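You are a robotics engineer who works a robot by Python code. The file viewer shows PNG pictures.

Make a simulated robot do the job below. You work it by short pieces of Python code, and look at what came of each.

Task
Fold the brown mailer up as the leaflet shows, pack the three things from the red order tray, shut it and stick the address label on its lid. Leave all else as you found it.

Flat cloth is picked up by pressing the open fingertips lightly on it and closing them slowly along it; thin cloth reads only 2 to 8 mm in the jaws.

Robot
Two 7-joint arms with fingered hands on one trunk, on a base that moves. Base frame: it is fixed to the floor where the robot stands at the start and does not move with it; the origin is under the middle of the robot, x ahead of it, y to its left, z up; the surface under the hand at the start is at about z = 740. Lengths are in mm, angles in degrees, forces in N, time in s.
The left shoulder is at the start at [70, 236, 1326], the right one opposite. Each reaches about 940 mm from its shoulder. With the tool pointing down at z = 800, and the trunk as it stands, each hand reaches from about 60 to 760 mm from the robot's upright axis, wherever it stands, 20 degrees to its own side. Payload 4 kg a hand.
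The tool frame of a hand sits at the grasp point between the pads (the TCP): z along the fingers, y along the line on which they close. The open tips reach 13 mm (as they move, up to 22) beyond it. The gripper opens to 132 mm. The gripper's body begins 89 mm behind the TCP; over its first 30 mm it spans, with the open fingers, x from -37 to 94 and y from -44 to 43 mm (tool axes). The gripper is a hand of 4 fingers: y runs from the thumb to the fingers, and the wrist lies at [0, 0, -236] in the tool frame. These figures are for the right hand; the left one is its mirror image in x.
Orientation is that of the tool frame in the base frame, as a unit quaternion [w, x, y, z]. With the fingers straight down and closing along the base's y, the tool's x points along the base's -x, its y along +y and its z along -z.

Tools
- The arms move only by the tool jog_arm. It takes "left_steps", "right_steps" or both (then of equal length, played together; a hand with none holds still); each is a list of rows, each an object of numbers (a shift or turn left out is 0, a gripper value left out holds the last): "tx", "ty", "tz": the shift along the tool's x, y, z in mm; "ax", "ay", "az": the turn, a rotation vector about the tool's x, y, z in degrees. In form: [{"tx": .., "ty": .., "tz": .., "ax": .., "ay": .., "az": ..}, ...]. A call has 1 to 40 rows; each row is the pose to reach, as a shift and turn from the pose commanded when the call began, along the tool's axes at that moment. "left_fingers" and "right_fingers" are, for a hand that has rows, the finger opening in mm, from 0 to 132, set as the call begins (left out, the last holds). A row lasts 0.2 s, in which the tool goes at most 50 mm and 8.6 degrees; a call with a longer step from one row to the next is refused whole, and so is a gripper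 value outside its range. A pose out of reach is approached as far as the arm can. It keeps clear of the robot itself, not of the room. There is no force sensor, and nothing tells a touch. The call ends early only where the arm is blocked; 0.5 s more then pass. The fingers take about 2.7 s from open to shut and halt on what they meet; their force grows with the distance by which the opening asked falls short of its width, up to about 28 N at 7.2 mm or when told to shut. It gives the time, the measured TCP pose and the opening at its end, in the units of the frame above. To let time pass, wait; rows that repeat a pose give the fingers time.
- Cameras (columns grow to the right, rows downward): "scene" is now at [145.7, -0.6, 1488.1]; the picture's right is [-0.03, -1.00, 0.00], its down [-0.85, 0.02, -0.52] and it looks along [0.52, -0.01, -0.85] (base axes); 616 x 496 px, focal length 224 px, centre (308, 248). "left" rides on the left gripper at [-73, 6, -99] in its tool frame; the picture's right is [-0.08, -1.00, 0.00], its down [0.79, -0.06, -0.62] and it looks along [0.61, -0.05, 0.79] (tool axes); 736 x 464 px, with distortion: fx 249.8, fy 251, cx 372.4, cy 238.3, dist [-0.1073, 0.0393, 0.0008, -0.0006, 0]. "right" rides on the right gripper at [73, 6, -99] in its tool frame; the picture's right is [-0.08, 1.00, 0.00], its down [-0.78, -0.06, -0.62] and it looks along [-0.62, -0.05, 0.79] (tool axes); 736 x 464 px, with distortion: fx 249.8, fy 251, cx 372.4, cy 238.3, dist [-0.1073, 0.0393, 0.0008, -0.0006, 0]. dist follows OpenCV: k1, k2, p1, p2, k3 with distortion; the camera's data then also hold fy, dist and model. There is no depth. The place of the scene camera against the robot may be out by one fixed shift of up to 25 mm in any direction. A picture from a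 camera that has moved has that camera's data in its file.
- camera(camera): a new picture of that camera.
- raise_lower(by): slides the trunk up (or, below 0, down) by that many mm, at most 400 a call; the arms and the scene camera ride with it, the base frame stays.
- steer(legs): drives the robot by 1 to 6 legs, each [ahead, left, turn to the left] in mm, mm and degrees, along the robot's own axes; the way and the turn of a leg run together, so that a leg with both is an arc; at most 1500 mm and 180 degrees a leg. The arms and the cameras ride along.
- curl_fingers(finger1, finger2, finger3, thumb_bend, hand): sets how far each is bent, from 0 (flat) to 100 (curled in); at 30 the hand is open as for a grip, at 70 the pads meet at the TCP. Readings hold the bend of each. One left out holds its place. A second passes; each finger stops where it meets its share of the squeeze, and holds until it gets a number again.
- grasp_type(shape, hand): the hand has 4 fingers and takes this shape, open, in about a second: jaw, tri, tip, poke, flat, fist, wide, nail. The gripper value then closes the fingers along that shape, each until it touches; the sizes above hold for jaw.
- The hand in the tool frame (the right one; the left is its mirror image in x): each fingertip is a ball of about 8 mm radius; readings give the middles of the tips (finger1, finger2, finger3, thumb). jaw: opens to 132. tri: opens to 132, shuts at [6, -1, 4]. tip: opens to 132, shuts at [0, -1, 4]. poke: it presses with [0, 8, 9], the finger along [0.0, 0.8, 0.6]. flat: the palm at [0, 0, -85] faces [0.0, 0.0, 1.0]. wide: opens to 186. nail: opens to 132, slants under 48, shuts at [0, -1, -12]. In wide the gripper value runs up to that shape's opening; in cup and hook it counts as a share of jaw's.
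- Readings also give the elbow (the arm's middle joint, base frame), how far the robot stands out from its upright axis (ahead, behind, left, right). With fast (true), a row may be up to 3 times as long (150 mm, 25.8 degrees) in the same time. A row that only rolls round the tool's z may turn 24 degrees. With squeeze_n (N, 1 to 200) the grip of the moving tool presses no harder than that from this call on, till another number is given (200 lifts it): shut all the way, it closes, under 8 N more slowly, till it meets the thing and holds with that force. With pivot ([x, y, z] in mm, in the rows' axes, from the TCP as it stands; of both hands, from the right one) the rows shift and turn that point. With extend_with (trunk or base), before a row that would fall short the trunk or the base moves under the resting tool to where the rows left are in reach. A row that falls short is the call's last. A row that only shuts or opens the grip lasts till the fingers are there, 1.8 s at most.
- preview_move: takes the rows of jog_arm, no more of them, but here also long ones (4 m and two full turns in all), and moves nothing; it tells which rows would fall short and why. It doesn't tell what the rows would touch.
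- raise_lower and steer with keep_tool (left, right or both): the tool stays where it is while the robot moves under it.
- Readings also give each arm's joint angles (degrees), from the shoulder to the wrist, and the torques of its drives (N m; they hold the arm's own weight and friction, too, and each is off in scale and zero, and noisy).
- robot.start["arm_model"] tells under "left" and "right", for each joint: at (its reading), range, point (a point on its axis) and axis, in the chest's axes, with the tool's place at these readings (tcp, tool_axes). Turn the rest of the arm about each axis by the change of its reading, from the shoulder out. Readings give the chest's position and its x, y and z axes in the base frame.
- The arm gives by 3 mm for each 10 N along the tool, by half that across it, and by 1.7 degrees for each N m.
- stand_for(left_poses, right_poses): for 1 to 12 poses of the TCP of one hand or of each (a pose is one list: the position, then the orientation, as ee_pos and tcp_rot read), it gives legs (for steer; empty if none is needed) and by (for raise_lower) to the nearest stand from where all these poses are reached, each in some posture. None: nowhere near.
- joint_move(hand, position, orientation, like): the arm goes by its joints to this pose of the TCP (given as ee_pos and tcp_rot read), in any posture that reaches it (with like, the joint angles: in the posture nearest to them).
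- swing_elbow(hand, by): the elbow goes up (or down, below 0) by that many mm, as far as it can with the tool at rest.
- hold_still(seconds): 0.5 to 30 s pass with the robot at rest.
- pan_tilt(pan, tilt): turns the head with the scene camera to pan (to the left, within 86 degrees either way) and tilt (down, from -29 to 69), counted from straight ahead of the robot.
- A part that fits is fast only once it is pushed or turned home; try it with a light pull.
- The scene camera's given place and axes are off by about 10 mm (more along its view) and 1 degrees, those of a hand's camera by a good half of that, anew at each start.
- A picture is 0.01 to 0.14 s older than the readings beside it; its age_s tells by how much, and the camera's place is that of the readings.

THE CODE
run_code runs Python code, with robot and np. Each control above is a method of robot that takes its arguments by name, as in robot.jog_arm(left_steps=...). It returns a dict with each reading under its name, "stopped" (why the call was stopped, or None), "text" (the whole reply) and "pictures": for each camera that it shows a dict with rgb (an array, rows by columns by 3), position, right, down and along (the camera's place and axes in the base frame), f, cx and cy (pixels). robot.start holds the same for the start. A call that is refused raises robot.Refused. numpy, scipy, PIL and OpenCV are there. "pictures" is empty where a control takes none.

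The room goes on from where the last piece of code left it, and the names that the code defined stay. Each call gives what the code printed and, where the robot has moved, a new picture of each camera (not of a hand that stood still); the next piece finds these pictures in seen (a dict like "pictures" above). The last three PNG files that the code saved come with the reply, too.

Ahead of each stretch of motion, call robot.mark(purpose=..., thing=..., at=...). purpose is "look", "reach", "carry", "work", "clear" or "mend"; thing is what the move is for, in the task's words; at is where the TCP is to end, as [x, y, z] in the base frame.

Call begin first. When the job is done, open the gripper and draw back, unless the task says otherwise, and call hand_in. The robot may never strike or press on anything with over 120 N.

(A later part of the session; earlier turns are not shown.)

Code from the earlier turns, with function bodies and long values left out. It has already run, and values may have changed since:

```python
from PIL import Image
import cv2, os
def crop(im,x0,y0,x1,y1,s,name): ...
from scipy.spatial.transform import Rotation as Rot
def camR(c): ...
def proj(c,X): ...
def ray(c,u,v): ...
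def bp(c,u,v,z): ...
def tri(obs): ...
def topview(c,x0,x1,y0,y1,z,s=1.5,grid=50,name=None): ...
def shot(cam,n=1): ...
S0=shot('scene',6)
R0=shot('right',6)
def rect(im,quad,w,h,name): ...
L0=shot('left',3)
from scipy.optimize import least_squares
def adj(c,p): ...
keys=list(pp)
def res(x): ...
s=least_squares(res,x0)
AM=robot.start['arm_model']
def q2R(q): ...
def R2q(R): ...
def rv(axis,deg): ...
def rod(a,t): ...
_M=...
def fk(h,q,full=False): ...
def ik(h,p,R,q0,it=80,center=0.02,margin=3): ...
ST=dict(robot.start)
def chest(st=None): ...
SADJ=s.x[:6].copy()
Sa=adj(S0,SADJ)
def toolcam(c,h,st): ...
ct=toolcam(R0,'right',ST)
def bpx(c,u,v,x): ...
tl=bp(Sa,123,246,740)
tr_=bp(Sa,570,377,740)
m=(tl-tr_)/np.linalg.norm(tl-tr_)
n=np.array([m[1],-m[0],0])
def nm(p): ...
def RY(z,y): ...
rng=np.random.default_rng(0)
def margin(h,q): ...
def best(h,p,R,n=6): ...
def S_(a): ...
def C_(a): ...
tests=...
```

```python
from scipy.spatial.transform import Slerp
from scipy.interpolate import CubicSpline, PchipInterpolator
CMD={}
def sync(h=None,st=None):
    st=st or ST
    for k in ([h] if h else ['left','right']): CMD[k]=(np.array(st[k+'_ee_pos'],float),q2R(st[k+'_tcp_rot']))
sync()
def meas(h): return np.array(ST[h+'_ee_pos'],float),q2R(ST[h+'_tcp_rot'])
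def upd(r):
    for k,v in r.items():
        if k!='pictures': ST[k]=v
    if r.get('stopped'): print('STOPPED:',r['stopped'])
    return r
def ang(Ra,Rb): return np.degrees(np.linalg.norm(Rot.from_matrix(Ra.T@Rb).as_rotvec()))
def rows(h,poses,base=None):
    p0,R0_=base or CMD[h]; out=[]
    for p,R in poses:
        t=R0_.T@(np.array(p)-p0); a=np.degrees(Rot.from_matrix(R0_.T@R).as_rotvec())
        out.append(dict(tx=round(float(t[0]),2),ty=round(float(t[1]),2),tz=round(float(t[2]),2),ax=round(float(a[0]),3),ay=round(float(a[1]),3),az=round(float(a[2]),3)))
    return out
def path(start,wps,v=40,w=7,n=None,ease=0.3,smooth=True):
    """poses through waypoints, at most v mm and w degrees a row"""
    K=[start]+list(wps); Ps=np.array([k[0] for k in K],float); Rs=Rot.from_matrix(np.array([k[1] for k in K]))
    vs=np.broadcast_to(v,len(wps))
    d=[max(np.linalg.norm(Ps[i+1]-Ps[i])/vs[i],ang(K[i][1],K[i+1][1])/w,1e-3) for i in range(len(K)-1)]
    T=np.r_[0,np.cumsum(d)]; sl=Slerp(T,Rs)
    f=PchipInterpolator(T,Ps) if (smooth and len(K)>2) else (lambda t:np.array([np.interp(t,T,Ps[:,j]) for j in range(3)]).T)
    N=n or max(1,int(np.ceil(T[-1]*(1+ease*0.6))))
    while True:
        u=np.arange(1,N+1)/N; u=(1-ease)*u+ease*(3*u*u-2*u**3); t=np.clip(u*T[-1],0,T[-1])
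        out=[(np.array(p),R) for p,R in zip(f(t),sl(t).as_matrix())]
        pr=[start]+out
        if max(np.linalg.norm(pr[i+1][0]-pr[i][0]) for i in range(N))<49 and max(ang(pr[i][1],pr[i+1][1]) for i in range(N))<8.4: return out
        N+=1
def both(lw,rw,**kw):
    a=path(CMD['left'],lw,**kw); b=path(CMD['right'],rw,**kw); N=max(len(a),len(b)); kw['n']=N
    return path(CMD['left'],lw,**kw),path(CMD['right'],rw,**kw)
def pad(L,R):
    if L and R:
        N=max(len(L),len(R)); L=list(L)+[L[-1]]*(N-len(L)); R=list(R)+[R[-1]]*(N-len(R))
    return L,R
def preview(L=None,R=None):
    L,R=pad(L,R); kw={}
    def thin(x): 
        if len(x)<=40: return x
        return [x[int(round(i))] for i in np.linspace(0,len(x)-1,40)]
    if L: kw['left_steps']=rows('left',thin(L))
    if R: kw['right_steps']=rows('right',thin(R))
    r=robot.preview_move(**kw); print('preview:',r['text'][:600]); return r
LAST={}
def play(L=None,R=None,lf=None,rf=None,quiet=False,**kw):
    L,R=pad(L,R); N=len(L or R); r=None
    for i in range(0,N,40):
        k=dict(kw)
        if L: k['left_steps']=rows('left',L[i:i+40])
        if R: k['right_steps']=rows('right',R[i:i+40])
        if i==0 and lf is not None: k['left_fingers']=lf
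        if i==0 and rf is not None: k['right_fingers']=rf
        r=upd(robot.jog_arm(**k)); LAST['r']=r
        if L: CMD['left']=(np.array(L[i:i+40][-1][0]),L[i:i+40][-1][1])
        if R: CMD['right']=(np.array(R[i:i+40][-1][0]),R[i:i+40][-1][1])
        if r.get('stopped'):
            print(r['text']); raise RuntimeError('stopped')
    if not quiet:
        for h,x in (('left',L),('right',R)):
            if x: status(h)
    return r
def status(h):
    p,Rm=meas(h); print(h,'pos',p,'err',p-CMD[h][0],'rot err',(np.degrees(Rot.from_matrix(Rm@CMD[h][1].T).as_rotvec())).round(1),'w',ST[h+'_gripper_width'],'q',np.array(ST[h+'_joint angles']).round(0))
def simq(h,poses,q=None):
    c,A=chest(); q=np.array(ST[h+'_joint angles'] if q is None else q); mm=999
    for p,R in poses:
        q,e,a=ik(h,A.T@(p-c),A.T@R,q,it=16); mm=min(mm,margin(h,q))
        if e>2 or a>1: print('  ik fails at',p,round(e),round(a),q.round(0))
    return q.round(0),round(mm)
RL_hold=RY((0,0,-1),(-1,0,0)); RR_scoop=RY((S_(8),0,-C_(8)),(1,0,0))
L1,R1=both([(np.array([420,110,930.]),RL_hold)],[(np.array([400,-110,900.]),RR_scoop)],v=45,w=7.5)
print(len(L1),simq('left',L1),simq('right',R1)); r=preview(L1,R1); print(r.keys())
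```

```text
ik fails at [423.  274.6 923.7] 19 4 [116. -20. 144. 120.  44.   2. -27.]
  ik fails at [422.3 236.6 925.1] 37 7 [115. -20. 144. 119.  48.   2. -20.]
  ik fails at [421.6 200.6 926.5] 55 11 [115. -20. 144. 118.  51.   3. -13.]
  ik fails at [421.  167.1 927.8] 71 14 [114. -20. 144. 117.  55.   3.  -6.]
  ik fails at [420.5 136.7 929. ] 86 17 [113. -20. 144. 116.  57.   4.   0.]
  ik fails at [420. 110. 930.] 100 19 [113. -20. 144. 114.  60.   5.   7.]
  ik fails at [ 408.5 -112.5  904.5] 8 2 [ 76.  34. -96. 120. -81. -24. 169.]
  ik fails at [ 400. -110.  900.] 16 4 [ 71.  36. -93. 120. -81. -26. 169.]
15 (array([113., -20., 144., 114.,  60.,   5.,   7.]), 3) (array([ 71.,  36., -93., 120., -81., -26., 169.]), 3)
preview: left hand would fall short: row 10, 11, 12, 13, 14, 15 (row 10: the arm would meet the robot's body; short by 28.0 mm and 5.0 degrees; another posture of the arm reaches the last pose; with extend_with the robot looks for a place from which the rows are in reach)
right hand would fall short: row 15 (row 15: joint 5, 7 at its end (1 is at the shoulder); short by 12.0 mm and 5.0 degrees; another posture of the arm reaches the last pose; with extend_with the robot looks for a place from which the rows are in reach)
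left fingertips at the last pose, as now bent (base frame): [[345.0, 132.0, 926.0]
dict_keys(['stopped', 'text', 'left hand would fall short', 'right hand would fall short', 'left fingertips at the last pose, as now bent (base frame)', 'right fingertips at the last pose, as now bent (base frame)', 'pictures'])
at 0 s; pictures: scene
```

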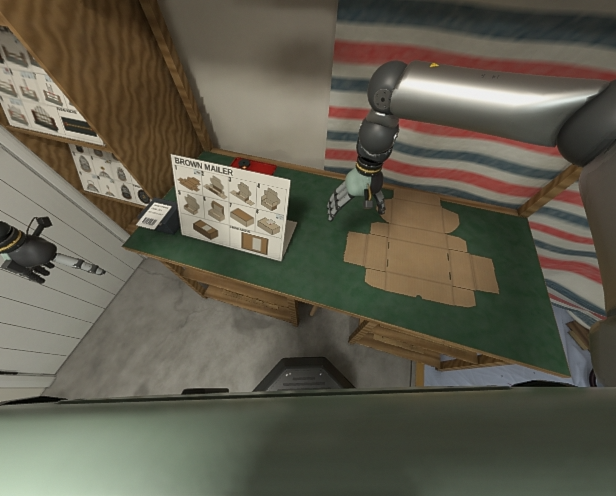

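```python
def ikfix(h,p,R,q0,j,it=25):
    q=np.array(q0,float); idx=[i for i in range(7) if i!=j]
    for k in range(it):
        pc,Rc,ps,ax=fk(h,q,True)
        e=np.r_[(p-pc)/300,Rot.from_matrix(R@Rc.T).as_rotvec()]
        if np.abs(e).max()<1e-4: return q,True
        J=np.r_[np.cross(ax,pc-ps).T/300,ax.T][:,idx]
        dq=np.linalg.solve(J.T@J+1e-5*np.eye(6),J.T@e); n=np.abs(dq).max()
        if n>0.4: dq*=0.4/n
        q[idx]+=np.degrees(dq)
    return q,False
def manifold(h,p,R,step=8,N=70):
    o=best(h,p,R)
    if not o: print('none'); return
    q0=o[0][1]; res_={}
    for sgn in (1,-1):
        q=q0.copy(); prev=None
        for k in range(N):
            pc,Rc,ps,ax=fk(h,q,True); J=np.r_[np.cross(ax,pc-ps).T/300,ax.T]
            nv=np.linalg.svd(J)[2][-1]
            if prev is None: nv*=sgn*np.sign(nv[2])
            elif nv@prev<0: nv=-nv
            prev=nv; j=int(np.argmax(np.abs(nv)))
            res_[sgn*k]=(q.copy(),ps[3])
            q,ok=ikfix(h,p,R,q+nv*step,j)
            if not ok or margin(h,q)<-12: break
    for k in sorted(res_)[::3]: print('    ',res_[k][0].round(0),round(margin(h,res_[k][0])),'elbow',res_[k][1].round(0))
c,A=chest()
for nme,h,p,R in [('Lready','left',(420,110,930),RL_hold),('Lhold','left',(555,65,752),RL_hold),('Rready','right',(400,-110,900),RR_scoop),('Rscoop','right',(390,-70,742),RR_scoop),('Rend','right',(500,-70,800),RR_scoop)]:
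    print(nme); manifold(h,np.array(p)-c,R)
```

```text
Lready
     [ 125.   -2. -156.  120.  -18.    7.   13.] -9 elbow [364. 210. 178.]
     [ 119.    9. -146.  120.  -34.    5.    8.] 1 elbow [379. 272. 147.]
     [ 111.   18. -134.  119.  -49.    2.    3.] 13 elbow [387. 322. 101.]
     [ 100.   25. -120.  117.  -63.   -3.   -1.] 21 elbow [387. 358.  46.]
     [  89.   30. -105.  116.  -76.   -7.   -4.] 8 elbow [382. 379. -12.]
     [ 77.  31. -90. 115. -88. -13.  -7.] -4 elbow [371. 386. -70.]
Lhold
     [  89.   -7. -157.   68.  -25.   19.   -2.] -10 elbow [407. 177. -34.]
     [  85.   -1. -143.   66.  -38.   14.  -13.] 4 elbow [408. 207. -56.]
     [  79.    4. -129.   63.  -49.    7.  -25.] 18 elbow [403. 231. -84.]
     [  72.    7. -114.   59.  -59.   -2.  -35.] 25 elbow [ 393.  248. -115.]
     [ 65.   9. -98.  56. -67. -13. -44.] 17 elbow [ 380.  258. -147.]
     [ 58.   9. -82.  53. -72. -26. -53.] 12 elbow [ 364.  260. -177.]
     [ 52.   8. -65.  51. -76. -39. -61.] 8 elbow [ 346.  257. -204.]
     [ 45.   6. -49.  50. -77. -53. -69.] 7 elbow [ 327.  248. -229.]
     [ 39.   3. -34.  51. -76. -66. -79.] 8 elbow [ 305.  235. -252.]
     [ 33.  -1. -21.  54. -70. -79. -92.] 14 elbow [ 280.  218. -273.]
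     [  28.   -4.  -14.   60.  -58.  -86. -108.] 19 elbow [ 254.  205. -291.]
     [  24.   -5.  -13.   65.  -42.  -89. -124.] 18 elbow [ 233.  196. -302.]
     [  21.   -6.  -14.   68.  -24.  -90. -140.] 17 elbow [ 219.  190. -309.]
     [  20.   -7.  -17.   70.   -6.  -91. -155.] 16 elbow [ 212.  185. -312.]
     [  20.   -8.  -20.   69.   12.  -91. -171.] 1 elbow [ 210.  178. -311.]
Rready
     [ 122.   -7. -158.  126.  -18.  -10. -161.] -11 elbow [ 371. -180.  157.]
     [ 115.    5. -148.  125.  -33.  -12. -166.] -1 elbow [ 389. -251.  127.]
     [ 107.   16. -136.  125.  -48.  -15. -171.] 1 elbow [ 396. -310.   80.]
     [  97.   24. -123.  124.  -62.  -19. -175.] -3 elbow [ 393. -354.   22.]
     [  85.   29. -108.  123.  -75.  -23. -178.] -6 elbow [ 380. -380.  -37.]
     [  72.   31.  -93.  121.  -87.  -27. -180.] -8 elbow [ 363. -391.  -96.]
Rscoop
     [ -9. -31. -11.  96.  80. -57. -76.] -8 elbow [  51.  -52. -295.]
     [ -6. -19. -23.  95.  87. -67. -66.] -3 elbow [  58. -113. -326.]
     [ -2.  -7. -37.  94.  90. -79. -55.] -6 elbow [  79. -176. -343.]
     [  0.   1. -45.  96.  82. -86. -37.] 2 elbow [  90. -223. -347.]
     [ -1.   5. -46.  99.  67. -87. -20.] 17 elbow [  83. -247. -348.]
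     [ -3.   8. -44. 101.  49. -88.  -4.] 27 elbow [  72. -262. -347.]
     [ -4.   9. -41. 103.  31. -88.  11.] 27 elbow [  63. -272. -347.]
     [ -6.  10. -37. 104.  12. -88.  26.] 27 elbow [  58. -276. -346.]
     [ -6.   9. -33. 104.  -6. -88.  40.] 27 elbow [  57. -277. -346.]
     [ -5.   9. -29. 104. -25. -88.  55.] 27 elbow [  61. -274. -346.]
     [ -4.   8. -26. 102. -43. -88.  70.] 27 elbow [  71. -269. -347.]
     [ -1.   7. -24. 100. -61. -87.  86.] 23 elbow [  87. -264. -347.]
     [  2.   6. -24.  97. -78. -86. 102.] 6 elbow [ 110. -262. -345.]
     [  8.   9. -30.  94. -90. -82. 120.] -6 elbow [ 143. -276. -337.]
     [ 17.  16. -44.  94. -89. -72. 133.] -5 elbow [ 187. -312. -318.]
     [ 27.  22. -60.  95. -84. -62. 141.] 0 elbow [ 231. -340. -288.]
     [ 38.  25. -76.  97. -77. -54. 149.] 7 elbow [ 275. -353. -252.]
     [ 50.  25. -92.  98. -70. -45. 156.] 14 elbow [ 317. -353. -211.]
     [  62.   22. -108.   99.  -62.  -38.  164.] 8 elbow [ 355. -338. -165.]
     [  73.   16. -124.  101.  -53.  -31.  172.] 0 elbow [ 385. -308. -117.]
     [  82.    7. -138.  102.  -43.  -25.  181.] -9 elbow [ 405. -261.  -70.]
Rend
     [  23.    3.  -51.   82.   92. -104.  -42.] -8 elbow [ 220. -229. -312.]
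     [ 18.   2. -45.  87.  74. -99. -30.] 10 elbow [ 194. -228. -324.]
     [ 14.   2. -41.  91.  56. -97. -16.] 18 elbow [ 173. -231. -331.]
     [ 11.   2. -36.  93.  38. -96.  -2.] 19 elbow [ 157. -232. -336.]
     [  9.   2. -31.  95.  19. -95.  12.] 20 elbow [ 145. -230. -339.]
     [  7.   0. -25.  96.  -0. -95.  25.] 20 elbow [ 139. -224. -340.]
     [  7.  -2. -20.  95. -19. -95.  39.] 20 elbow [ 139. -216. -340.]
     [  8.  -4. -15.  93. -38. -96.  53.] 19 elbow [ 145. -205. -338.]
     [ 10.  -6. -10.  91. -57. -97.  67.] 17 elbow [ 156. -193. -333.]
     [ 13.  -9.  -5.  87. -75. -99.  80.] 9 elbow [ 171. -178. -327.]
     [  15.  -13.    2.   82.  -93. -104.   93.] -9 elbow [ 186. -156. -317.]
at 0 s; pictures: none, as the robot has not moved
```

```python
D=400
def rb(p): return np.array(p,float)+[D-6,0,740-1327]
def tiltR(dirxy,t):
    """tool leaning by t so that it points along dirxy; y (thumb->fingers) along dirxy/up"""
    d=np.array([dirxy[0],dirxy[1],0.]); d/=np.linalg.norm(d)
    return RY(d*S_(t)+[0,0,-C_(t)],d*C_(t)+[0,0,S_(t)])
dw=(S_(20),-C_(20))
T=[('Lready','left',(-10,360,190),tiltR(dw,10)),('Lwing','left',(215,160,0),tiltR(dw,10)),('Lwing2','left',(195,110,50),tiltR(dw,75)),
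('Lup','left',(20,105,105),rv((0,-1,0),120)@tiltR(dw,85)),('Lfront','left',(-135,60,0),tiltR((1,0),8)),
('Rhold','right',(15,-45,12),RL_hold),('Rhold40','right',(15,-45,12),rv((0,-1,0),40)@RL_hold)]
for nme,h,p,R in T:
    print(nme); manifold(h,rb(p),R,step=10)
```

```text
Lready
     [ 80. -22.  97. 119.  95. -15. 101.] -11 elbow [393. 134. -59.]
     [ 95. -18. 114. 121.  78.  -8.  98.] 5 elbow [404. 154.  20.]
     [109. -10. 130. 122.  59.  -2.  94.] 13 elbow [398. 200.  96.]
     [120.   2. 144. 124.  40.   2.  89.] 3 elbow [376. 266. 155.]
     [129.  17. 155. 124.  19.   5.  83.] -8 elbow [337. 346. 187.]
Lwing
     [  85.    7. -158.   61.  -12.   22.   96.] -11 elbow [407. 267. -57.]
     [  80.   14. -140.   59.  -29.   18.   80.] 7 elbow [398. 297. -79.]
     [  74.   18. -121.   55.  -43.   11.   65.] 26 elbow [ 386.  316. -108.]
     [  66.   20. -100.   51.  -54.    0.   51.] 30 elbow [ 371.  324. -141.]
     [ 58.  20. -79.  47. -61. -13.  38.] 23 elbow [ 355.  323. -171.]
     [ 51.  18. -58.  44. -66. -27.  26.] 18 elbow [ 338.  316. -200.]
     [ 44.  15. -37.  44. -67. -43.  14.] 17 elbow [ 320.  304. -226.]
     [ 38.  10. -18.  46. -63. -59.   1.] 21 elbow [ 299.  285. -252.]
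     [ 32.   4.  -3.  51. -53. -72. -17.] 27 elbow [ 275.  257. -277.]
     [ 27.  -1.   5.  57. -36. -80. -38.] 22 elbow [ 254.  228. -292.]
     [ 25.  -5.   6.  61. -16. -82. -58.] 18 elbow [ 242.  205. -298.]
     [ 25.  -8.   6.  61.   6. -83. -78.] 15 elbow [ 240.  187. -297.]
     [ 27. -12.   7.  59.  27. -81. -99.] 11 elbow [ 249.  169. -288.]
     [  32.  -15.   13.   54.   46.  -76. -120.] 8 elbow [ 269.  150. -269.]
     [  39.  -20.   26.   48.   60.  -66. -139.] 3 elbow [ 295.  131. -241.]
     [  46.  -23.   45.   44.   66.  -52. -153.] 0 elbow [ 317.  120. -211.]
     [  53.  -25.   65.   44.   67.  -37. -165.] -2 elbow [ 337.  115. -183.]
     [  61.  -25.   87.   45.   64.  -21. -177.] -5 elbow [ 354.  116. -155.]
Lwing2
     [  36.    7. -108.   -7.   65.   64.  109.] -9 elbow [ 262.  244. -287.]
     [  38.   13. -127.    3.   71.   45.  115.] 1 elbow [ 265.  287. -280.]
     [  47.   19. -143.   20.   70.   30.  112.] 4 elbow [ 292.  328. -247.]
     [  50.   25. -133.   36.   58.   36.   97.] 14 elbow [ 302.  358. -223.]
     [  49.   30. -119.   46.   42.   42.   81.] 28 elbow [ 295.  384. -214.]
     [  46.   34. -104.   51.   23.   46.   64.] 43 elbow [ 282.  401. -216.]
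     [ 42.  35. -88.  53.   3.  47.  48.] 51 elbow [ 267.  407. -224.]
     [ 37.  34. -73.  52. -16.  46.  32.] 50 elbow [ 257.  403. -236.]
     [ 34.  30. -58.  48. -35.  44.  16.] 46 elbow [ 253.  387. -249.]
     [ 33.  25. -43.  39. -53.  38.  -1.] 31 elbow [ 260.  363. -258.]
     [ 36.  20. -31.  26. -67.  31. -17.] 17 elbow [ 281.  336. -253.]
     [ 45.  15. -39.   6. -72.  40. -25.] 4 elbow [ 323.  304. -223.]
     [ 49.  10. -58.  -4. -67.  58. -20.] -6 elbow [ 339.  266. -212.]
Lup
     [  40.   10. -112.    9.  -53.  126. -139.] -11 elbow [ 279.  265. -273.]
     [  40.   19.  -98.   25.  -47.  110. -131.] 5 elbow [ 279.  320. -261.]
     [  36.   26.  -88.   36.  -31.  100. -113.] 15 elbow [ 258.  359. -261.]
     [ 32.  29. -83.  42. -10.  97. -93.] 18 elbow [ 237.  375. -267.]
     [ 29.  29. -81.  42.  11.  97. -73.] 18 elbow [ 223.  373. -277.]
     [ 26.  25. -77.  36.  32. 101. -53.] 14 elbow [ 215.  351. -292.]
     [ 24.  17. -66.  24.  48. 111. -35.] 4 elbow [ 216.  307. -305.]
     [ 26.   8. -54.   9.  53. 126. -28.] -11 elbow [ 237.  259. -302.]
Lfront
     [  2.  17. -76. 108.  96. -88. -19.] -12 elbow [  84.  307. -340.]
     [ -2.  20. -72. 111.  74. -87.  -0.] 10 elbow [  64.  328. -335.]
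     [ -5.  23. -67. 114.  51. -86.  18.] 29 elbow [  50.  346. -329.]
     [ -7.  25. -61. 116.  28. -86.  36.] 28 elbow [  39.  357. -324.]
     [ -9.  25. -55. 116.   5. -86.  54.] 28 elbow [  30.  360. -323.]
     [-10.  24. -49. 116. -19. -86.  72.] 28 elbow [  27.  355. -324.]
     [-10.  22. -44. 115. -42. -86.  89.] 29 elbow [  31.  342. -329.]
     [ -8.  18. -40. 113. -65. -87. 108.] 19 elbow [  42.  324. -335.]
     [ -6.  14. -38. 109. -87. -87. 127.] -3 elbow [  55.  301. -341.]
Rhold
     [  95.  -13. -158.   95.  -20.    0.   15.] -11 elbow [ 402. -148.    2.]
     [  88.   -1. -143.   94.  -37.   -5.    3.] 4 elbow [ 411. -214.  -35.]
     [  78.    9. -126.   92.  -52.  -13.   -8.] 21 elbow [ 401. -268.  -88.]
     [  66.   16. -107.   89.  -66.  -23.  -18.] 18 elbow [ 374. -302. -147.]
     [ 53.  18. -88.  86. -77. -34. -26.] 7 elbow [ 337. -314. -203.]
     [ 40.  16. -68.  84. -87. -47. -33.] -3 elbow [ 295. -305. -253.]
Rhold40
     [  79.  -24. -158.  101.  -58.  -52.   48.] -11 elbow [368. -87. -86.]
     [  73.   -7. -144.  100.  -62.  -62.   30.] 3 elbow [ 385. -174. -123.]
     [  66.    6. -131.  101.  -58.  -71.    9.] 16 elbow [ 374. -247. -160.]
     [  61.   14. -124.  103.  -43.  -76.  -14.] 23 elbow [ 356. -296. -183.]
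     [  57.   19. -122.  104.  -25.  -78.  -36.] 25 elbow [ 339. -327. -195.]
     [  54.   23. -122.  105.   -4.  -79.  -57.] 25 elbow [ 324. -345. -207.]
     [  50.   24. -121.  105.   17.  -78.  -78.] 26 elbow [ 306. -354. -222.]
     [  44.   25. -119.  104.   37.  -77. -100.] 28 elbow [ 283. -357. -244.]
     [  35.   25. -112.  102.   53.  -74. -122.] 31 elbow [ 246. -357. -273.]
     [  23.   24.  -97.  101.   61.  -67. -142.] 23 elbow [ 188. -352. -305.]
     [   8.   21.  -79.  101.   61.  -58. -159.] 13 elbow [ 118. -334. -331.]
     [  -6.   14.  -60.  101.   57.  -49. -174.] -2 elbow [  45. -294. -343.]
at 0 s; pictures: none, as the robot has not moved
```

```python
pL=np.array([410,330,900.]); RLr=tiltR(dw,12)
c,A=chest()
q,e,a=ik('left',pL-c,RLr,[60,35,-80,95,-60,-20,35],it=40,center=0); print(q,e,a)
robot.mark(purpose='reach',thing='brown mailer',at=pL.tolist())
try:
    r=upd(robot.joint_move(hand='left',position=pL.tolist(),orientation=R2q(RLr),like=q.tolist()))
    CMD['left']=(pL,RLr); status('left'); print(r['text'])
except robot.Refused as ex: print('refused',ex)
```

```text
[ 55.2  75.1 -73.5 117.3 -68.   -8.9  57.2] 6.938623537128991e-13 3.9741982482853726e-14
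refused it found no way there; nothing moved
at 0 s; pictures: scene
```

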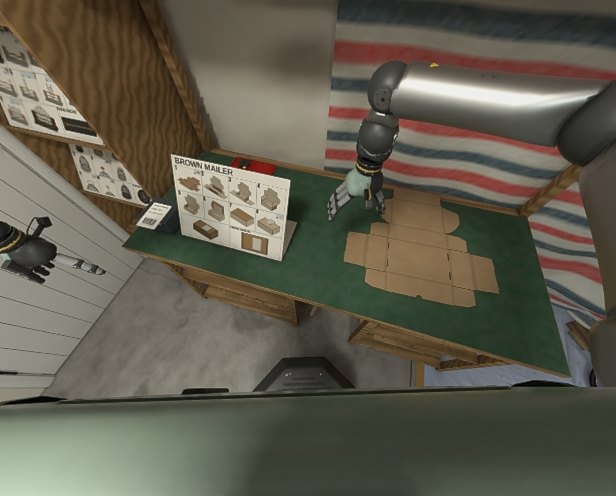

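```python
def mani(h,p,R,step=6,N=90,q0=None):
    o=best(h,p,R) if q0 is None else [(0,np.array(q0,float))]
    out=[]
    for _,q0 in o:
        if any(np.abs(q0-x).max()<10 for x in out): continue
        for sgn in (1,-1):
            q=q0.copy(); prev=None
            for k in range(N):
                pc,Rc,ps,ax=fk(h,q,True); J=np.r_[np.cross(ax,pc-ps).T/300,ax.T]
                nv=np.linalg.svd(J)[2][-1]
                if prev is None: nv*=sgn
                elif nv@prev<0: nv=-nv
                prev=nv; out.append(q.copy())
                q,ok=ikfix(h,p,R,q+nv*step,int(np.argmax(np.abs(nv))))
                if not ok or margin(h,q)<2: break
    return out
def jdev(h,qa,qb):
    Pn=np.array([fk(h,qa+(qb-qa)*t)[0] for t in np.linspace(0,1,15)]); a,b=Pn[0],Pn[-1]; d=b-a
    t=np.clip((Pn-a)@d/(d@d),0,1); return np.linalg.norm(Pn-a-t[:,None]*d,axis=1).max(),min(a[2],b[2])-Pn[:,2].min(),Pn
qa=np.array(ST['left_joint angles']); out=[]
for p in [(410,330,900),(430,330,830),(430,420,850),(380,250,880),(440,200,900)]:
  for tl_ in (12,):
    for dd in (dw,(1,0),(1,-1)):
        R=tiltR(dd,tl_)
        for q in mani('left',np.array(p)-c,R):
            if q[2]<15 and margin('left',q)>10:
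                dv,sk,Pn=jdev('left',qa,q); out.append((dv,sk,p,dd,q,Pn[:,0].max()+c[0]))
out.sort(key=lambda t:t[0])
for o in out[:12]: print(round(o[0]),round(o[1]),o[2],np.round(o[3],2),o[4].round(0),round(o[5]))
```

```text
333 0 (430, 330, 830) [1 0] [ -9.  -3.  13. 117.  17. -97. -30.] 540
335 0 (430, 330, 830) [1 0] [ -9.  -2.  12. 117.  22. -97. -33.] 538
337 0 (430, 330, 830) [1 0] [ -9.  -0.  10. 117.  27. -97. -36.] 537
338 0 (430, 330, 830) [1 0] [ -9.   1.   8. 117.  32. -98. -38.] 535
340 0 (430, 330, 830) [1 0] [ -9.   3.   6. 116.  37. -98. -41.] 534
342 0 (430, 330, 830) [1 0] [ -8.   4.   4. 116.  41. -98. -44.] 533
343 0 (430, 330, 830) [1 0] [ -8.   6.   3. 116.  46. -99. -46.] 532
345 0 (430, 330, 830) [1 0] [ -8.   7.   1. 115.  51. -99. -49.] 531
347 0 (430, 330, 830) [1 0] [  -7.    9.   -1.  115.   56. -100.  -51.] 531
349 0 (430, 330, 830) [1 0] [  -7.   11.   -3.  114.   61. -101.  -54.] 531
351 0 (430, 330, 830) [1 0] [  -6.   12.   -5.  114.   65. -101.  -56.] 531
353 0 (430, 330, 830) [1 0] [  -5.   14.   -7.  113.   70. -102.  -58.] 532
at 0 s; pictures: none, as the robot has not moved
```

```python
p0,R0_=fk('left',qa)
for q in sorted(mani('left',p0,R0_,q0=qa),key=lambda q:q[2])[::3]: print(q.round(0),fk('left',q,True)[2][3].round(0))
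# joint paths through one via posture
def cost(x,qb):
    qs=[qa+(x-qa)*t for t in np.linspace(0,1,6)]+[x+(qb-x)*t for t in np.linspace(0.2,1,5)]
    Pn=np.array([fk('left',q)[0] for q in qs]); a,b=Pn[0],Pn[-1]
    return np.r_[np.diff(Pn,axis=0).ravel()/50,(x-(qa+qb)/2)/150]
R=tiltR(dw,12); p=np.array([400,360,860.])
ms=[q for q in mani('left',p-c,R) if q[2]<15]
for q in ms[::4]: print('tgt',q.round(0),round(margin('left',q)),np.round(jdev('left',qa,q)[:2]))
```

```text
[ 81.  16.  99.  70.  81.  -6. -87.] [385. 362. -51.]
[ 88.  18. 108.  73.  73.   3. -91.] [386. 369. -17.]
[ 95.  20. 117.  76.  64.  12. -97.] [381. 380.  18.]
[ 102.   23.  125.   78.   53.   18. -104.] [370. 395.  50.]
[ 106.   26.  130.   80.   46.   22. -109.] [361. 406.  68.]
[ 112.   30.  137.   82.   34.   26. -117.] [343. 424.  91.]
[ 117.   34.  143.   83.   21.   29. -125.] [321. 445. 107.]
at 0 s; pictures: none, as the robot has not moved
```

```python
def f_(qb):
    dv,sk,Pn=jdev('left',qa,qb); p,R=fk('left',qb); p=p+c
    return np.r_[max(0,dv-150)/5,max(0,sk-30)/5,max(0,p[0]-470)/10,max(0,380-p[0])/10,max(0,p[1]-420)/20,max(0,p[2]-1000)/20,max(0,880-p[2])/10,
      max(0,qb[2]+10)/3,ang(R,RLr)/25,max(0,15-margin('left',qb))/2,max(0,Pn[:,0].max()+c[0]-560)/10]
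sols=[]
for i in range(14):
    q0=np.array([10,20,-15,100,0,-60,-60])+rng.normal(0,1,7)*[15,15,10,15,30,30,50]
    sN=least_squares(f_,q0,max_nfev=60,diff_step=1e-3); sols.append((sN.cost,sN.x))
sols.sort(key=lambda t:t[0])
for cst,q in sols[:5]:
    p,R=fk('left',q); print(round(cst,1),q.round(0),p+c,R[:,2]*100,R[:,1]*100,np.round(jdev('left',qa,q)[:2]))
```

```text
31.2 [  -3.  -22.   -5.  109.   83. -112. -106.] [427.3  18.9 868.6] [ 20.3 -68.5 -69.9] [ 82.  -27.1  50.4] [162.  12.]
31.7 [  -2.  -21.   -3.  109.   82. -113.  -87.] [429.6  27.1 869.4] [ 21.  -68.8 -69.5] [94.9 -2.6 31.3] [162.  11.]
33.4 [  -1.  -20.    2.  114.   81. -112. -124.] [455.2  79.9 891.6] [ 33.9 -63.8 -69.1] [ 61.4 -40.6  67.7] [165.   7.]
34.0 [   4.  -18.    3.  106.   79. -109.  -96.] [476.7  98.5 856.8] [ 27.1 -57.5 -77.2] [ 89.9 -13.4  41.6] [164.   0.]
36.5 [  -6.  -22.   -2.  118.   83. -113. -125.] [419.6  47.1 892.8] [ 30.9 -68.7 -65.8] [ 61.5 -38.3  68.9] [167.  16.]
at 0 s; pictures: none, as the robot has not moved
```

```python
def pv(L=None,R=None):
    L,R=pad(L,R); kw={}
    def thin(x): return x if len(x)<=40 else [x[int(round(i))] for i in np.linspace(0,len(x)-1,40)]
    if L: kw['left_steps']=rows('left',thin(L))
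    if R: kw['right_steps']=rows('right',thin(R))
    r=robot.preview_move(**kw); return ' | '.join(l[:260] for l in r['text'].split('\n') if 'fingertips' not in l and 'pictures' not in l)
for z in [(0.75,0,-0.65),(0.5,0.6,-0.6),(0,0.8,-0.6),(0.6,-0.5,-0.6),(0.95,0,-0.3),(0.2,-0.7,-0.7)]:
    Rm=RY(z,rv((0,0,1),-80)@np.array([0,1,0])+[0,0,0.01])
    z=np.array(z)/np.linalg.norm(z); ax=np.cross([0,0,-1],z); Rm=rv(ax,np.degrees(np.arccos(-z[2])))@rv((0,0,1),-60)@CMD['left'][1]
    L=path(CMD['left'],[(np.array([430,520,900.]),Rm),(np.array([410,330,880.]),RLr),(np.array([430,60,880.]),RLr)],v=45,w=8,ease=0)
    print(z*100,len(L),simq('left',L[::1])[0] if False else '',pv(L))
```

```text
[ 75.6   0.  -65.5] 32  left hand would fall short: row 9, 10, 11, 12, 13, 14, 15, 16, 17, 18, 19, 20, 21, 22, 23, 24, 25, 26, 27, 28, 29, 30, 31, 32 (row 9: joint 5, 7 at its end (1 is at the shoulder); short by 9.0 mm and 6.0 degrees; another posture of the arm reaches the last pos
[ 50.8  60.9 -60.9] 33  left hand would fall short: row 17, 18, 19, 20, 21, 22, 23, 24, 25, 26, 27, 28, 29, 30, 31, 32, 33 (row 17: joint 2, 7 at its end (1 is at the shoulder); short by 13.0 mm and 9.0 degrees; another posture of the arm reaches the last pose; with extend_with the r
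[  0.  80. -60.] 34  left hand would fall short: row 12, 13, 14, 15, 16, 17, 18, 19, 20, 21, 22, 23, 24, 25, 26, 27, 28, 29, 30, 31, 32, 33, 34 (row 12: joint 2, 3 at its end (1 is at the shoulder); short by 11.0 mm and 6.0 degrees; another posture of the arm reaches the last pose
[ 60.9 -50.8 -60.9] 33  left hand would fall short: row 10, 11, 12, 13, 14, 15, 16, 17, 18, 19, 20, 21, 22, 23, 24, 25, 26, 27, 28, 29, 30, 31, 32, 33 (row 10: joint 5, 7 at its end (1 is at the shoulder); short by 11.0 mm and 7.0 degrees; another posture of the arm reaches the last 
[ 95.4   0.  -30.1] 35  left hand would fall short: row 9, 10, 11, 12, 13, 14, 15, 16, 17, 18, 19, 20, 21, 22, 23, 24, 25, 26, 27, 28, 29, 30, 31, 32, 33, 34, 35 (row 9: joint 5, 7 at its end (1 is at the shoulder); short by 10.0 mm and 7.0 degrees; another posture of the arm reaches
[ 19.8 -69.3 -69.3] 32  left hand would fall short: row 10, 11, 12, 14, 15, 16, 17, 18, 19, 20, 21, 22, 23, 24, 25, 26, 27, 28, 29, 30, 31, 32 (row 10: joint 3, 5 at its end (1 is at the shoulder); short by 5.0 mm and 4.0 degrees; another posture of the arm reaches the last pose; wit
at 0 s; pictures: scene
```

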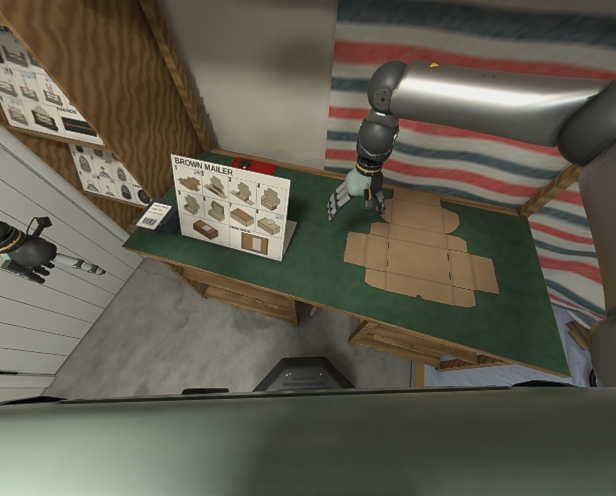

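```python
def jpath(h,qa,qb,n=9): return [fk(h,qa+(qb-qa)*t) for t in np.linspace(0,1,n)]
pL=np.array([420,280,880.])
q2s=[q for q in mani('left',pL-c,RLr,q0=ik('left',pL-c,RLr,[10,10,-30,110,0,-90,-60],center=0)[0]) if margin('left',q)>12]
print([q.round(0) for q in q2s[::5]])
def g_(q1,q2):
    Pp=jpath('left',qa,q1,7)+jpath('left',q1,q2,7)[1:]; Pn=np.array([x[0] for x in Pp])
    return np.r_[np.diff(Pn,axis=0).ravel()/50,[ang(Pp[i][1],Pp[i+1][1])/30 for i in range(len(Pp)-1)],max(0,10-margin('left',q1)),np.maximum(0,Pn[:,0]+c[0]-500)/10,np.maximum(0,830-Pn[:,2]-c[2])/10]
sols=[]
for q2 in q2s[::4]:
    for i in range(2):
        sN=least_squares(g_,(qa+q2)/2+rng.normal(0,20,7),args=(q2,),max_nfev=40,diff_step=1e-3); sols.append((sN.cost,sN.x,q2))
sols.sort(key=lambda t:t[0])
for cst,q1,q2 in sols[:5]:
    p,R=fk('left',q1); print(round(cst,1),q1.round(0),q2.round(0),p+c,R[:,2]*100,np.round(jdev('left',qa,q1)[:2]),np.round(jdev('left',q1,q2)[:2]))
```

```text
[]
at 0 s; pictures: none, as the robot has not moved
```

```python
def allsol(h,p,R,n=25):
    out=[]; r=_M[h]['rng']
    for i in range(n):
        q0=np.array([rng.uniform(-10,100),rng.uniform(0,60),rng.uniform(-120,30),rng.uniform(50,120),rng.uniform(-70,70),rng.uniform(-100,30),rng.uniform(-150,150)])
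        q,e,a=ik(h,p,R,q0,it=40)
        if e<1 and a<.5 and not any(np.abs(q-x).max()<25 for x in out): out.append(q)
    return out
for p,dd,t in [((420,280,880),dw,12),((420,280,820),dw,12),((420,280,880),(1,-1),30),((420,280,900),(1,-0.3),35),((400,200,900),(1,-1),40)]:
    print(p,dd,t,[(q.round(0).tolist(),round(margin('left',q))) for q in allsol('left',np.array(p)-c,tiltR(dd,t),12)])
```

```text
(420, 280, 880) (np.float64(0.3420201433256687), np.float64(-0.9396926207859084)) 12 [([50.0, 66.0, -69.0, 116.0, -71.0, -15.0, 62.0], 13), ([70.0, 68.0, -94.0, 117.0, -62.0, -12.0, 64.0], 22)]
(420, 280, 820) (np.float64(0.3420201433256687), np.float64(-0.9396926207859084)) 12 [([-4.0, 2.0, 5.0, 111.0, 45.0, -109.0, -117.0], 6), ([33.0, 61.0, -56.0, 108.0, -69.0, -22.0, 52.0], 15), ([-3.0, -11.0, 20.0, 113.0, 9.0, -107.0, -99.0], 8), ([60.0, 64.0, -92.0, 110.0, -55.0, -15.0, 58.0], 29), ([94.0, -18.0, 138.0, 110.0, 56.0, -15.0, 112.0], 5)]
(420, 280, 880) (1, -1) 30 [([-10.0, 66.0, -11.0, 123.0, -54.0, -21.0, 63.0], 21), ([24.0, 81.0, -58.0, 124.0, -36.0, -17.0, 69.0], 20), ([-3.0, -12.0, 21.0, 123.0, 53.0, -112.0, -117.0], 3), ([57.0, 82.0, -94.0, 124.0, -30.0, -16.0, 71.0], 20)]
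(420, 280, 900) (1, -0.3) 35 [([34.0, 83.0, -76.0, 134.0, -19.0, -40.0, 89.0], 10), ([-7.0, -20.0, 16.0, 132.0, 71.0, -95.0, -110.0], 3), ([-23.0, 41.0, 9.0, 133.0, -61.0, -46.0, 73.0], 11), ([62.0, 83.0, -106.0, 134.0, -16.0, -40.0, 91.0], 10), ([100.0, -7.0, 144.0, 132.0, 72.0, -49.0, 124.0], 3)]
(400, 200, 900) (1, -1) 40 [([48.0, 80.0, -93.0, 133.0, -14.0, -24.0, 66.0], 11), ([-10.0, -19.0, 13.0, 131.0, 69.0, -111.0, -129.0], 4), ([-13.0, 68.0, -21.0, 132.0, -34.0, -26.0, 60.0], 12), ([22.0, 79.0, -65.0, 133.0, -19.0, -24.0, 64.0], 11)]
at 0 s; pictures: none, as the robot has not moved
```

```python
sols=[]
for p,dd,t in [((420,280,860),dw,12),((430,280,880),(1,-1),30)]:
    R=tiltR(dd,t); q0=ik('left',np.array(p)-c,R,[45,66,-70,112,-62,-15,60],center=0)[0]
    q2s=[q for q in mani('left',np.array(p)-c,R,q0=q0) if margin('left',q)>12 and q[2]<0]
    for q2 in q2s[::5]:
        for i in range(2):
            sN=least_squares(g_,(qa+q2)/2+rng.normal(0,25,7),args=(q2,),max_nfev=30,diff_step=1e-3); sols.append((sN.cost,sN.x,q2))
sols.sort(key=lambda t:t[0])
for cst,q1,q2 in sols[:6]:
    p,R=fk('left',q1); print(round(cst,1),q1.round(0),q2.round(0),p+c,R[:,2]*100,np.round(jdev('left',qa,q1)[:2]),np.round(jdev('left',q1,q2)[:2]))
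cst,q1,q2=sols[0]
for p,R in jpath('left',qa,q1,6)+jpath('left',q1,q2,6): print(p+c,R[:,2]*100)
```

```text
43.0 [-18. -14.  80.  72. -75.  53. -18.] [ -9.  60.  -7. 121. -61. -22.  61.] [220.6 512.5 881. ] [80.  45.4 39.2] [312.   0.] [159.   0.]
49.7 [-35. -13.  59. 134. -29. -72.   1.] [ -9.  60.  -7. 121. -61. -22.  61.] [150.8 565.4 875.1] [ 11.5  53.  -84. ] [341.   0.] [157.   0.]
63.8 [-31. -13.  68.  89. -74.  74. -16.] [ 19.  78. -49. 122. -39. -17.  69.] [ 184.8  467.7 1011.4] [71.5 20.  67. ] [356.  21.] [229.   0.]
70.8 [ -8. -13.  57. 109. -36. 104. -33.] [  1.  73. -27. 122. -46. -18.  66.] [ 199.2  417.  1199.8] [-26.2 -13.9  95.5] [333.  12.] [316.   0.]
73.1 [-22. -14. 103. 132. -75.  34. -50.] [  1.  73. -27. 122. -46. -18.  66.] [ 226.8  493.1 1153.6] [97.3  9.7 21. ] [376.  42.] [265.   0.]
73.9 [-48. -13. -11. 101.  74.  67.   5.] [ 34.  80. -67. 123. -35. -16.  70.] [208.2 307.3 988.7] [60.9 58.6 53.5] [379.   7.] [309.   0.]
[428.1 638.8 916. ] [   0.6    0.1 -100. ]
[251.2 784.2 912.9] [-53.7  52.3 -66.2]
[ 212.7  854.1 1002. ] [-53.1  84.7   0.8]
[ 275.5  814.9 1027.8] [-5.5 88.2 46.9]
[303.9 683.  957.8] [48.  69.3 53.8]
[220.6 512.5 881. ] [80.  45.4 39.2]
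[220.6 512.5 881. ] [80.  45.4 39.2]
[387.6 486.1 943.2] [94.5 -5.9 32.2]
[486.7 407.1 976.4] [ 88.  -47.1   6.4]
[517.2 325.4 967.2] [ 70.  -65.  -29.7]
[492.7 277.7 926.9] [ 50.5 -58.4 -63.6]
[430. 280. 880.] [ 35.4 -35.4 -86.6]
at 0 s; pictures: none, as the robot has not moved
```

```python
RLr=tiltR((1,-1),25); pL=np.array([430,280,870.])
q2=ik('left',pL-c,RLr,[20,70,-45,118,-50,-18,65],center=0)[0]; print(q2)
def spl(x,n):
    K=np.vstack([qa,x.reshape(-1,7),q2]); return CubicSpline(np.linspace(0,1,len(K)),K,bc_type='natural')(np.linspace(0,1,n))
def h_(x,wn=1.0):
    Q=spl(x,19); F=[fk('left',q,True) for q in Q]; Pn=np.array([f[0] for f in F])+c
    nul=[]
    for i in range(len(Q)-1):
        pc,Rc,ps,ax=F[i]; J=np.r_[np.cross(ax,pc-ps).T/300,ax.T]; nv=np.linalg.svd(J)[2][-1]; nul.append(abs(nv@(Q[i+1]-Q[i])))
    return np.r_[np.diff(Pn,axis=0).ravel()/40,[ang(F[i][1],F[i+1][1])/20 for i in range(len(F)-1)],[max(0,10-margin('left',q))/3 for q in Q],np.maximum(0,Pn[:,0]-480)/10,np.maximum(0,830-Pn[:,2])/10,wn*np.array(nul)/4,np.diff(Q,axis=0).ravel()/60]
sols=[]
for x0 in ([[60,10,85,70,50,-10,-70],[10,10,30,100,0,-60,-30],[0,40,-10,115,-50,-50,40]],[[60,10,85,70,20,20,-70],[10,10,40,90,-40,20,-20],[0,40,-10,110,-50,0,40]]):
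    sN=least_squares(h_,np.array(x0,float).ravel(),max_nfev=25,diff_step=1e-3); sols.append((sN.cost,sN.x)); print(sN.cost)
    Q=spl(sN.x,13)
    for q in Q: p,R=fk('left',q); print(q.round(0),p+c,R[:,2]*100)
```

```text
[ 18.8  72.8 -44.6 120.6 -50.3 -20.4  71.1]
39.49716959570462
[ 102.   23.  125.   78.   53.   18. -104.] [428.1 638.8 916. ] [   0.6    0.1 -100. ]
[ 82.   3. 112.  75.  31.  34. -90.] [377.2 715.8 940.4] [-48.7  58.8 -64.6]
[ 60. -11. 100.  72.   9.  46. -77.] [413.8 704.5 971.1] [-38.8  91.8  -7.7]
[ 35. -15.  89.  72. -13.  48. -64.] [412.7 684.9 965. ] [-2.4 94.4 32.8]
[  9.  -3.  79.  76. -36.  39. -53.] [385.1 710.7 989.9] [52.4 68.7 50.4]
[-14.  17.  68.  82. -56.  25. -40.] [ 409.   679.8 1015. ] [97.6 13.4 16.9]
[-27.  41.  56.  88. -70.  14. -23.] [436.3 589.9 999.6] [ 85.9 -33.  -39.2]
[-24.  60.  40.  96. -75.  14.  -2.] [ 463.1  496.1 1014.2] [ 55.6 -51.  -65.6]
[-12.  74.  23. 102. -75.  18.  20.] [ 480.8  424.1 1050.5] [ 37.5 -54.9 -74.7]
[  1.  82.   5. 108. -70.  19.  40.] [ 482.3  382.8 1062.5] [ 30.3 -52.9 -79.3]
[ 11.  83. -12. 113. -64.  11.  55.] [ 475.1  359.  1018.8] [ 28.5 -46.6 -83.8]
[ 16.  79. -29. 117. -57.  -3.  64.] [460.3 327.  944. ] [ 28.9 -38.5 -87.6]
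[ 19.  73. -45. 121. -50. -20.  71.] [430. 280. 870.] [ 29.9 -29.9 -90.6]
21.283981034363983
[ 102.   23.  125.   78.   53.   18. -104.] [428.1 638.8 916. ] [   0.6    0.1 -100. ]
[ 85.   5. 120.  68.  37.  39. -97.] [420.7 655.6 900.9] [-46.1  44.1 -77. ]
[ 67.  -8. 111.  58.  22.  59. -89.] [442.8 627.1 897.8] [-52.1  79.5 -30.9]
[ 47. -12.  95.  48.   8.  75. -82.] [444.9 600.2 900.3] [-34.   92.4  17.4]
[ 24.  -3.  69.  40.  -3.  86. -74.] [433.4 604.1 917.2] [ 4.1 78.3 62.1]
[  4.  15.  38.  35. -11.  93. -67.] [423.4 591.3 919.2] [55.9 31.2 76.9]
[ -9.  38.   7.  38. -16.  96. -59.] [406.6 562.8 911. ] [ 80.4 -32.5  49.8]
[-10.  62. -17.  48. -19.  94. -52.] [402.8 536.9 938. ] [ 62.3 -77.2  12.3]
[ -4.  82. -35.  65. -21.  86. -42.] [397.4 511.7 974.9] [ 36.9 -90.8 -19.6]
[  5.  93. -46.  82. -24.  71. -25.] [386.8 476.2 978.5] [ 24.2 -86.4 -44.2]
[ 11.  94. -50.  97. -31.  46.   2.] [384.5 418.6 929.6] [ 19.1 -73.9 -64.6]
[ 15.  85. -48. 109. -40.  14.  35.] [396.1 345.9 876.2] [ 17.7 -54.6 -81.9]
[ 19.  73. -45. 121. -50. -20.  71.] [430. 280. 870.] [ 29.9 -29.9 -90.6]
at 0 s; pictures: none, as the robot has not moved
```

```python
def h2(x,wo):
    Q=spl(x,19); F=[fk('left',q,True) for q in Q]; Pn=np.array([f[0] for f in F])+c; Wn=np.array([f[2][5] for f in F])+c
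    nul=[]
    for i in range(len(Q)-1):
        pc,Rc,ps,ax=F[i]; J=np.r_[np.cross(ax,pc-ps).T/300,ax.T]; nv=np.linalg.svd(J)[2][-1]; nul.append(abs(nv@(Q[i+1]-Q[i])))
    return np.r_[np.diff(Pn,axis=0).ravel()/40,[ang(F[i][1],F[i+1][1])/wo for i in range(len(F)-1)],[max(0,10-margin('left',q))/3 for q in Q],np.maximum(0,Pn[:,0]-440)/10,np.maximum(0,850-Pn[:,2])/10,np.maximum(0,850-Wn[:,2])/15,np.array(nul)/6,np.diff(Q,axis=0).ravel()/60]
cands=[]
for wo in (10,):
    sN=least_squares(h2,sols[1][1],args=(wo,),max_nfev=40,diff_step=1e-3); cands.append(sN.x); print(sN.cost)
    for q in spl(sN.x,13): p,R=fk('left',q); print(q.round(0),p+c,R[:,2]*100)
for x in cands+[sols[1][1]]:
    c,A=chest(); K=[(A@fk('left',q)[0]+c,A@fk('left',q)[1]) for q in spl(x,25)[1:-1]]+[(pL,RLr)]
    L=path(CMD['left'],K,v=48,w=8.2,ease=0)
    print(len(L),pv(L)); print('   cont',pv(L[1::2]+path((pL,RLr),[(np.array([430,40,870.]),RLr)],ease=0)))
```

```text
44.3127522828668
[ 102.   23.  125.   78.   53.   18. -104.] [428.1 638.8 916. ] [   0.6    0.1 -100. ]
[ 88.   4. 122.  83.  30.  13. -86.] [419.1 667.8 878.3] [-18.8  46.3 -86.6]
[ 71. -10. 117.  83.   8.  11. -68.] [429.3 688.8 870.4] [-12.   82.1 -55.8]
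[ 50. -12. 109.  77. -16.  13. -55.] [442.  717.5 876.4] [ 12.2  97.6 -17.8]
[ 25.  -0.  95.  61. -39.  21. -45.] [433.8 755.4 896.9] [47.7 85.7 19.5]
[  2.  21.  77.  43. -60.  33. -37.] [409.9 748.4 910.8] [85.5 44.  27.3]
[-12.  44.  52.  31. -72.  45. -28.] [379.7 723.1 916.1] [99.9 -1.1  3. ]
[-12.  61.  23.  30. -74.  54. -16.] [396.3 699.4 937.4] [ 91.2 -33.5 -23.6]
[ -2.  73.  -5.  40. -68.  57.  -1.] [430.1 656.9 949.5] [ 71.2 -54.1 -44.8]
[  9.  79. -28.  56. -61.  51.  16.] [442.5 587.2 925.9] [ 46.6 -63.  -62.1]
[ 16.  80. -40.  76. -55.  34.  34.] [434.1 495.  875.5] [ 24.1 -59.  -77. ]
[ 18.  77. -44.  98. -52.   9.  53.] [428.1 388.2 844.5] [ 15.9 -44.6 -88.1]
[ 19.  73. -45. 121. -50. -20.  71.] [430. 280. 870.] [ 29.9 -29.9 -90.6]
37 every row is in reach
   cont every row is in reach
51 left hand would fall short: row 21, 22, 23, 24, 25, 26, 27, 28, 29, 30, 31, 32, 33, 36, 37, 38, 39, 40 (row 21: joint 3, 5 at its end (1 is at the shoulder); short by 4.0 mm and 143.0 degrees; another posture of the arm reaches the last pose; with extend_with 
   cont left hand would fall short: row 14, 15, 16, 17, 18, 19, 20, 21, 22, 23, 24, 25, 26, 27, 28, 29, 30, 31 (row 14: joint 3, 5 at its end (1 is at the shoulder); short by 4.0 mm and 136.0 degrees; another posture of the arm reaches the last pose; with extend_with
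at 0 s; pictures: scene
```

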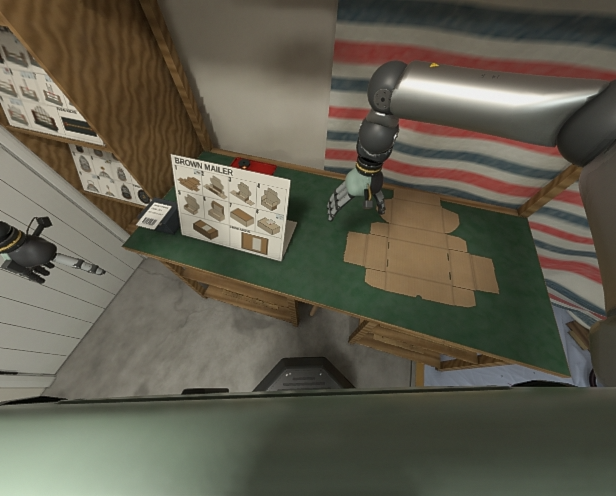

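```python
K=[(A@fk('left',q)[0]+c,A@fk('left',q)[1]) for q in spl(cands[0],25)[1:-1]]+[(pL,RLr)]
L=path(CMD['left'],K,v=48,w=8.2,ease=0)
R=path(CMD['right'],[(np.array([545,-95,900.]),RL_hold)],n=20)
print(pv(L,R))
robot.mark(purpose='reach',thing='brown mailer',at=[545,-95,900])
r=play(L,R,rf=0)
print(r['text'])
```

```text
every row is in reach
left pos [427.8 277.2 872.3] err [-2.2 -2.8  2.3] rot err [ 0. -0.  0.] w 131.8 q [  3.  65. -22. 122. -61. -24.  69.]
right pos [545.2 -97.3 899.9] err [ 0.2 -2.3 -0.1] rot err [-0.1 -0.2 -0. ] w 0.0 q [  98.   16. -124.   89.  -58.    8.  -17.]
clock: 8.7
left_ee_pos: [427.8, 277.2, 872.3]
left_tcp_rot: [0.2, 0.902, 0.374, 0.083]
left_gripper_width: 131.8
left_shape: jaw
left_bend: [30.0, 30.0, 30.0, 30.0]
left_fingertips: [[-23.5, 74.1, 4.7], [-0.6, 74.1, 4.9], [22.9, 74.2, 4.8], [-0.2, -76.2, 4.6]]
left_joint angles: [3.3, 65.3, -22.3, 121.5, -60.7, -24.0, 68.9]
left_joint torques: [7.55, 13.53, 7.74, 3.6, 0.48, 0.26, -0.05]
left_elbow: [110.6, 547.2, 1172.0]
right_ee_pos: [545.2, -97.3, 899.9]
right_tcp_rot: [-0.001, 0.707, -0.707, 0.002]
right_gripper_width: 0.0
right_shape: jaw
right_bend: [77.0, 68.0, 77.0, 73.0]
right_fingertips: [[22.5, -8.2, -1.2], [-0.2, 10.1, 6.5], [-22.6, -7.8, -0.9], [-0.3, -0.1, -0.1]]
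right_joint angles: [98.2, 16.2, -124.1, 89.3, -58.2, 7.8, -17.0]
right_joint torques: [21.4, 0.61, 7.67, -1.86, -0.21, 0.11, -0.02]
right_elbow: [410.5, -307.6, 1356.8]
left joints allow a turn about the tool's z of: [240.0, -110.0]
right joints allow a turn about the tool's z of: [200.0, -160.0]
trunk travel left (down, up): [-806.0, 134.0]
robot x, y, heading: [-0.2, 3.3, 0.3]
stands out: [597.0, 288.0, 631.0, 386.0]
chest position: [4.0, 2.1, 1325.0]
chest axes: [[1.0, 0.0, -0.0031], [0.0, 1.0, -0.0011], [0.0031, 0.0011, 1.0]]
head pan, tilt: [-1.5, 58.2]
at 9 s; pictures: scene, right, left
```

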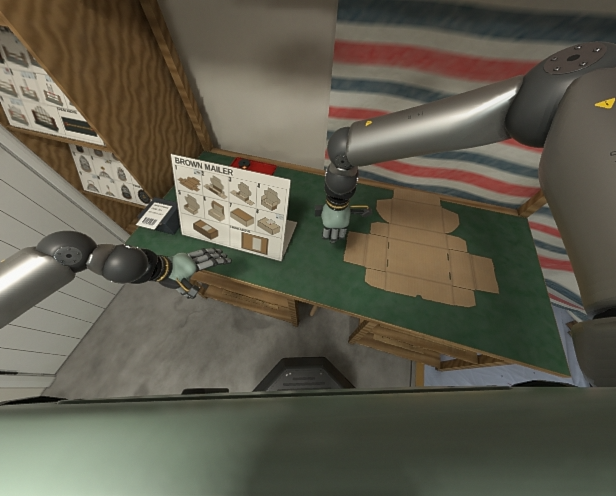

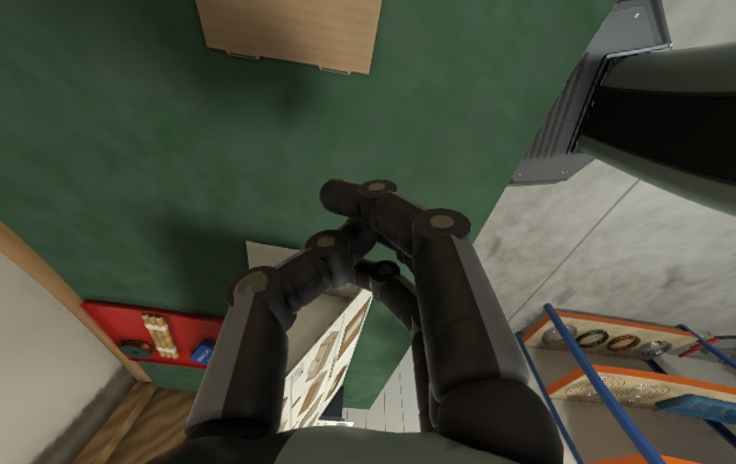

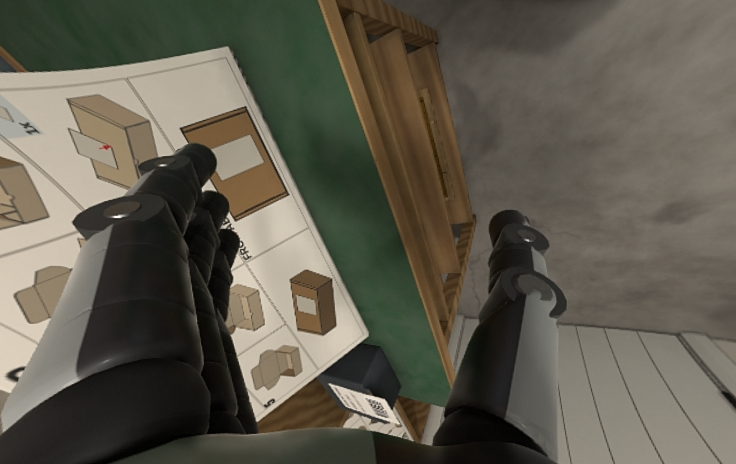

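```python
sync()
S1=shot('scene',3);R1c=shot('right',4);L1c=shot('left',4)
# leaflet plane from the two corners and the table direction
TR=np.array([683.9,25.8,1004.6]);BR=np.array([539.1,69.1,744.8]); BL=bp(Sa,182,235,743); print(BL,np.linalg.norm(BL-BR),np.linalg.norm(TR-BR))
def planeview(c,O,U,V,w,h):
    a,b=np.meshgrid((np.arange(w)+.5)/w,(np.arange(h)+.5)/h)
    uv=(proj(c,O+a[...,None]*U+b[...,None]*V)-0.5).astype(np.float32)
    return cv2.remap(c['rgb'],uv[...,0],uv[...,1],cv2.INTER_CUBIC)
U=BR-BL;V=BR-TR;O=BL-V
Image.fromarray(planeview(L1c,O-.05*U-.05*V,U*1.1,V*1.1,1400,1000)).save('a.png')
crop(R1c['rgb'],60,270,260,410,6,'b.png')
crop(R1c['rgb'],185,0,395,100,7,'c.png')
```

```text
[664.8 473.  743. ] 423.0386920031605 300.56275551039255
at 17 s; pictures: a.png, b.png, c.png
```

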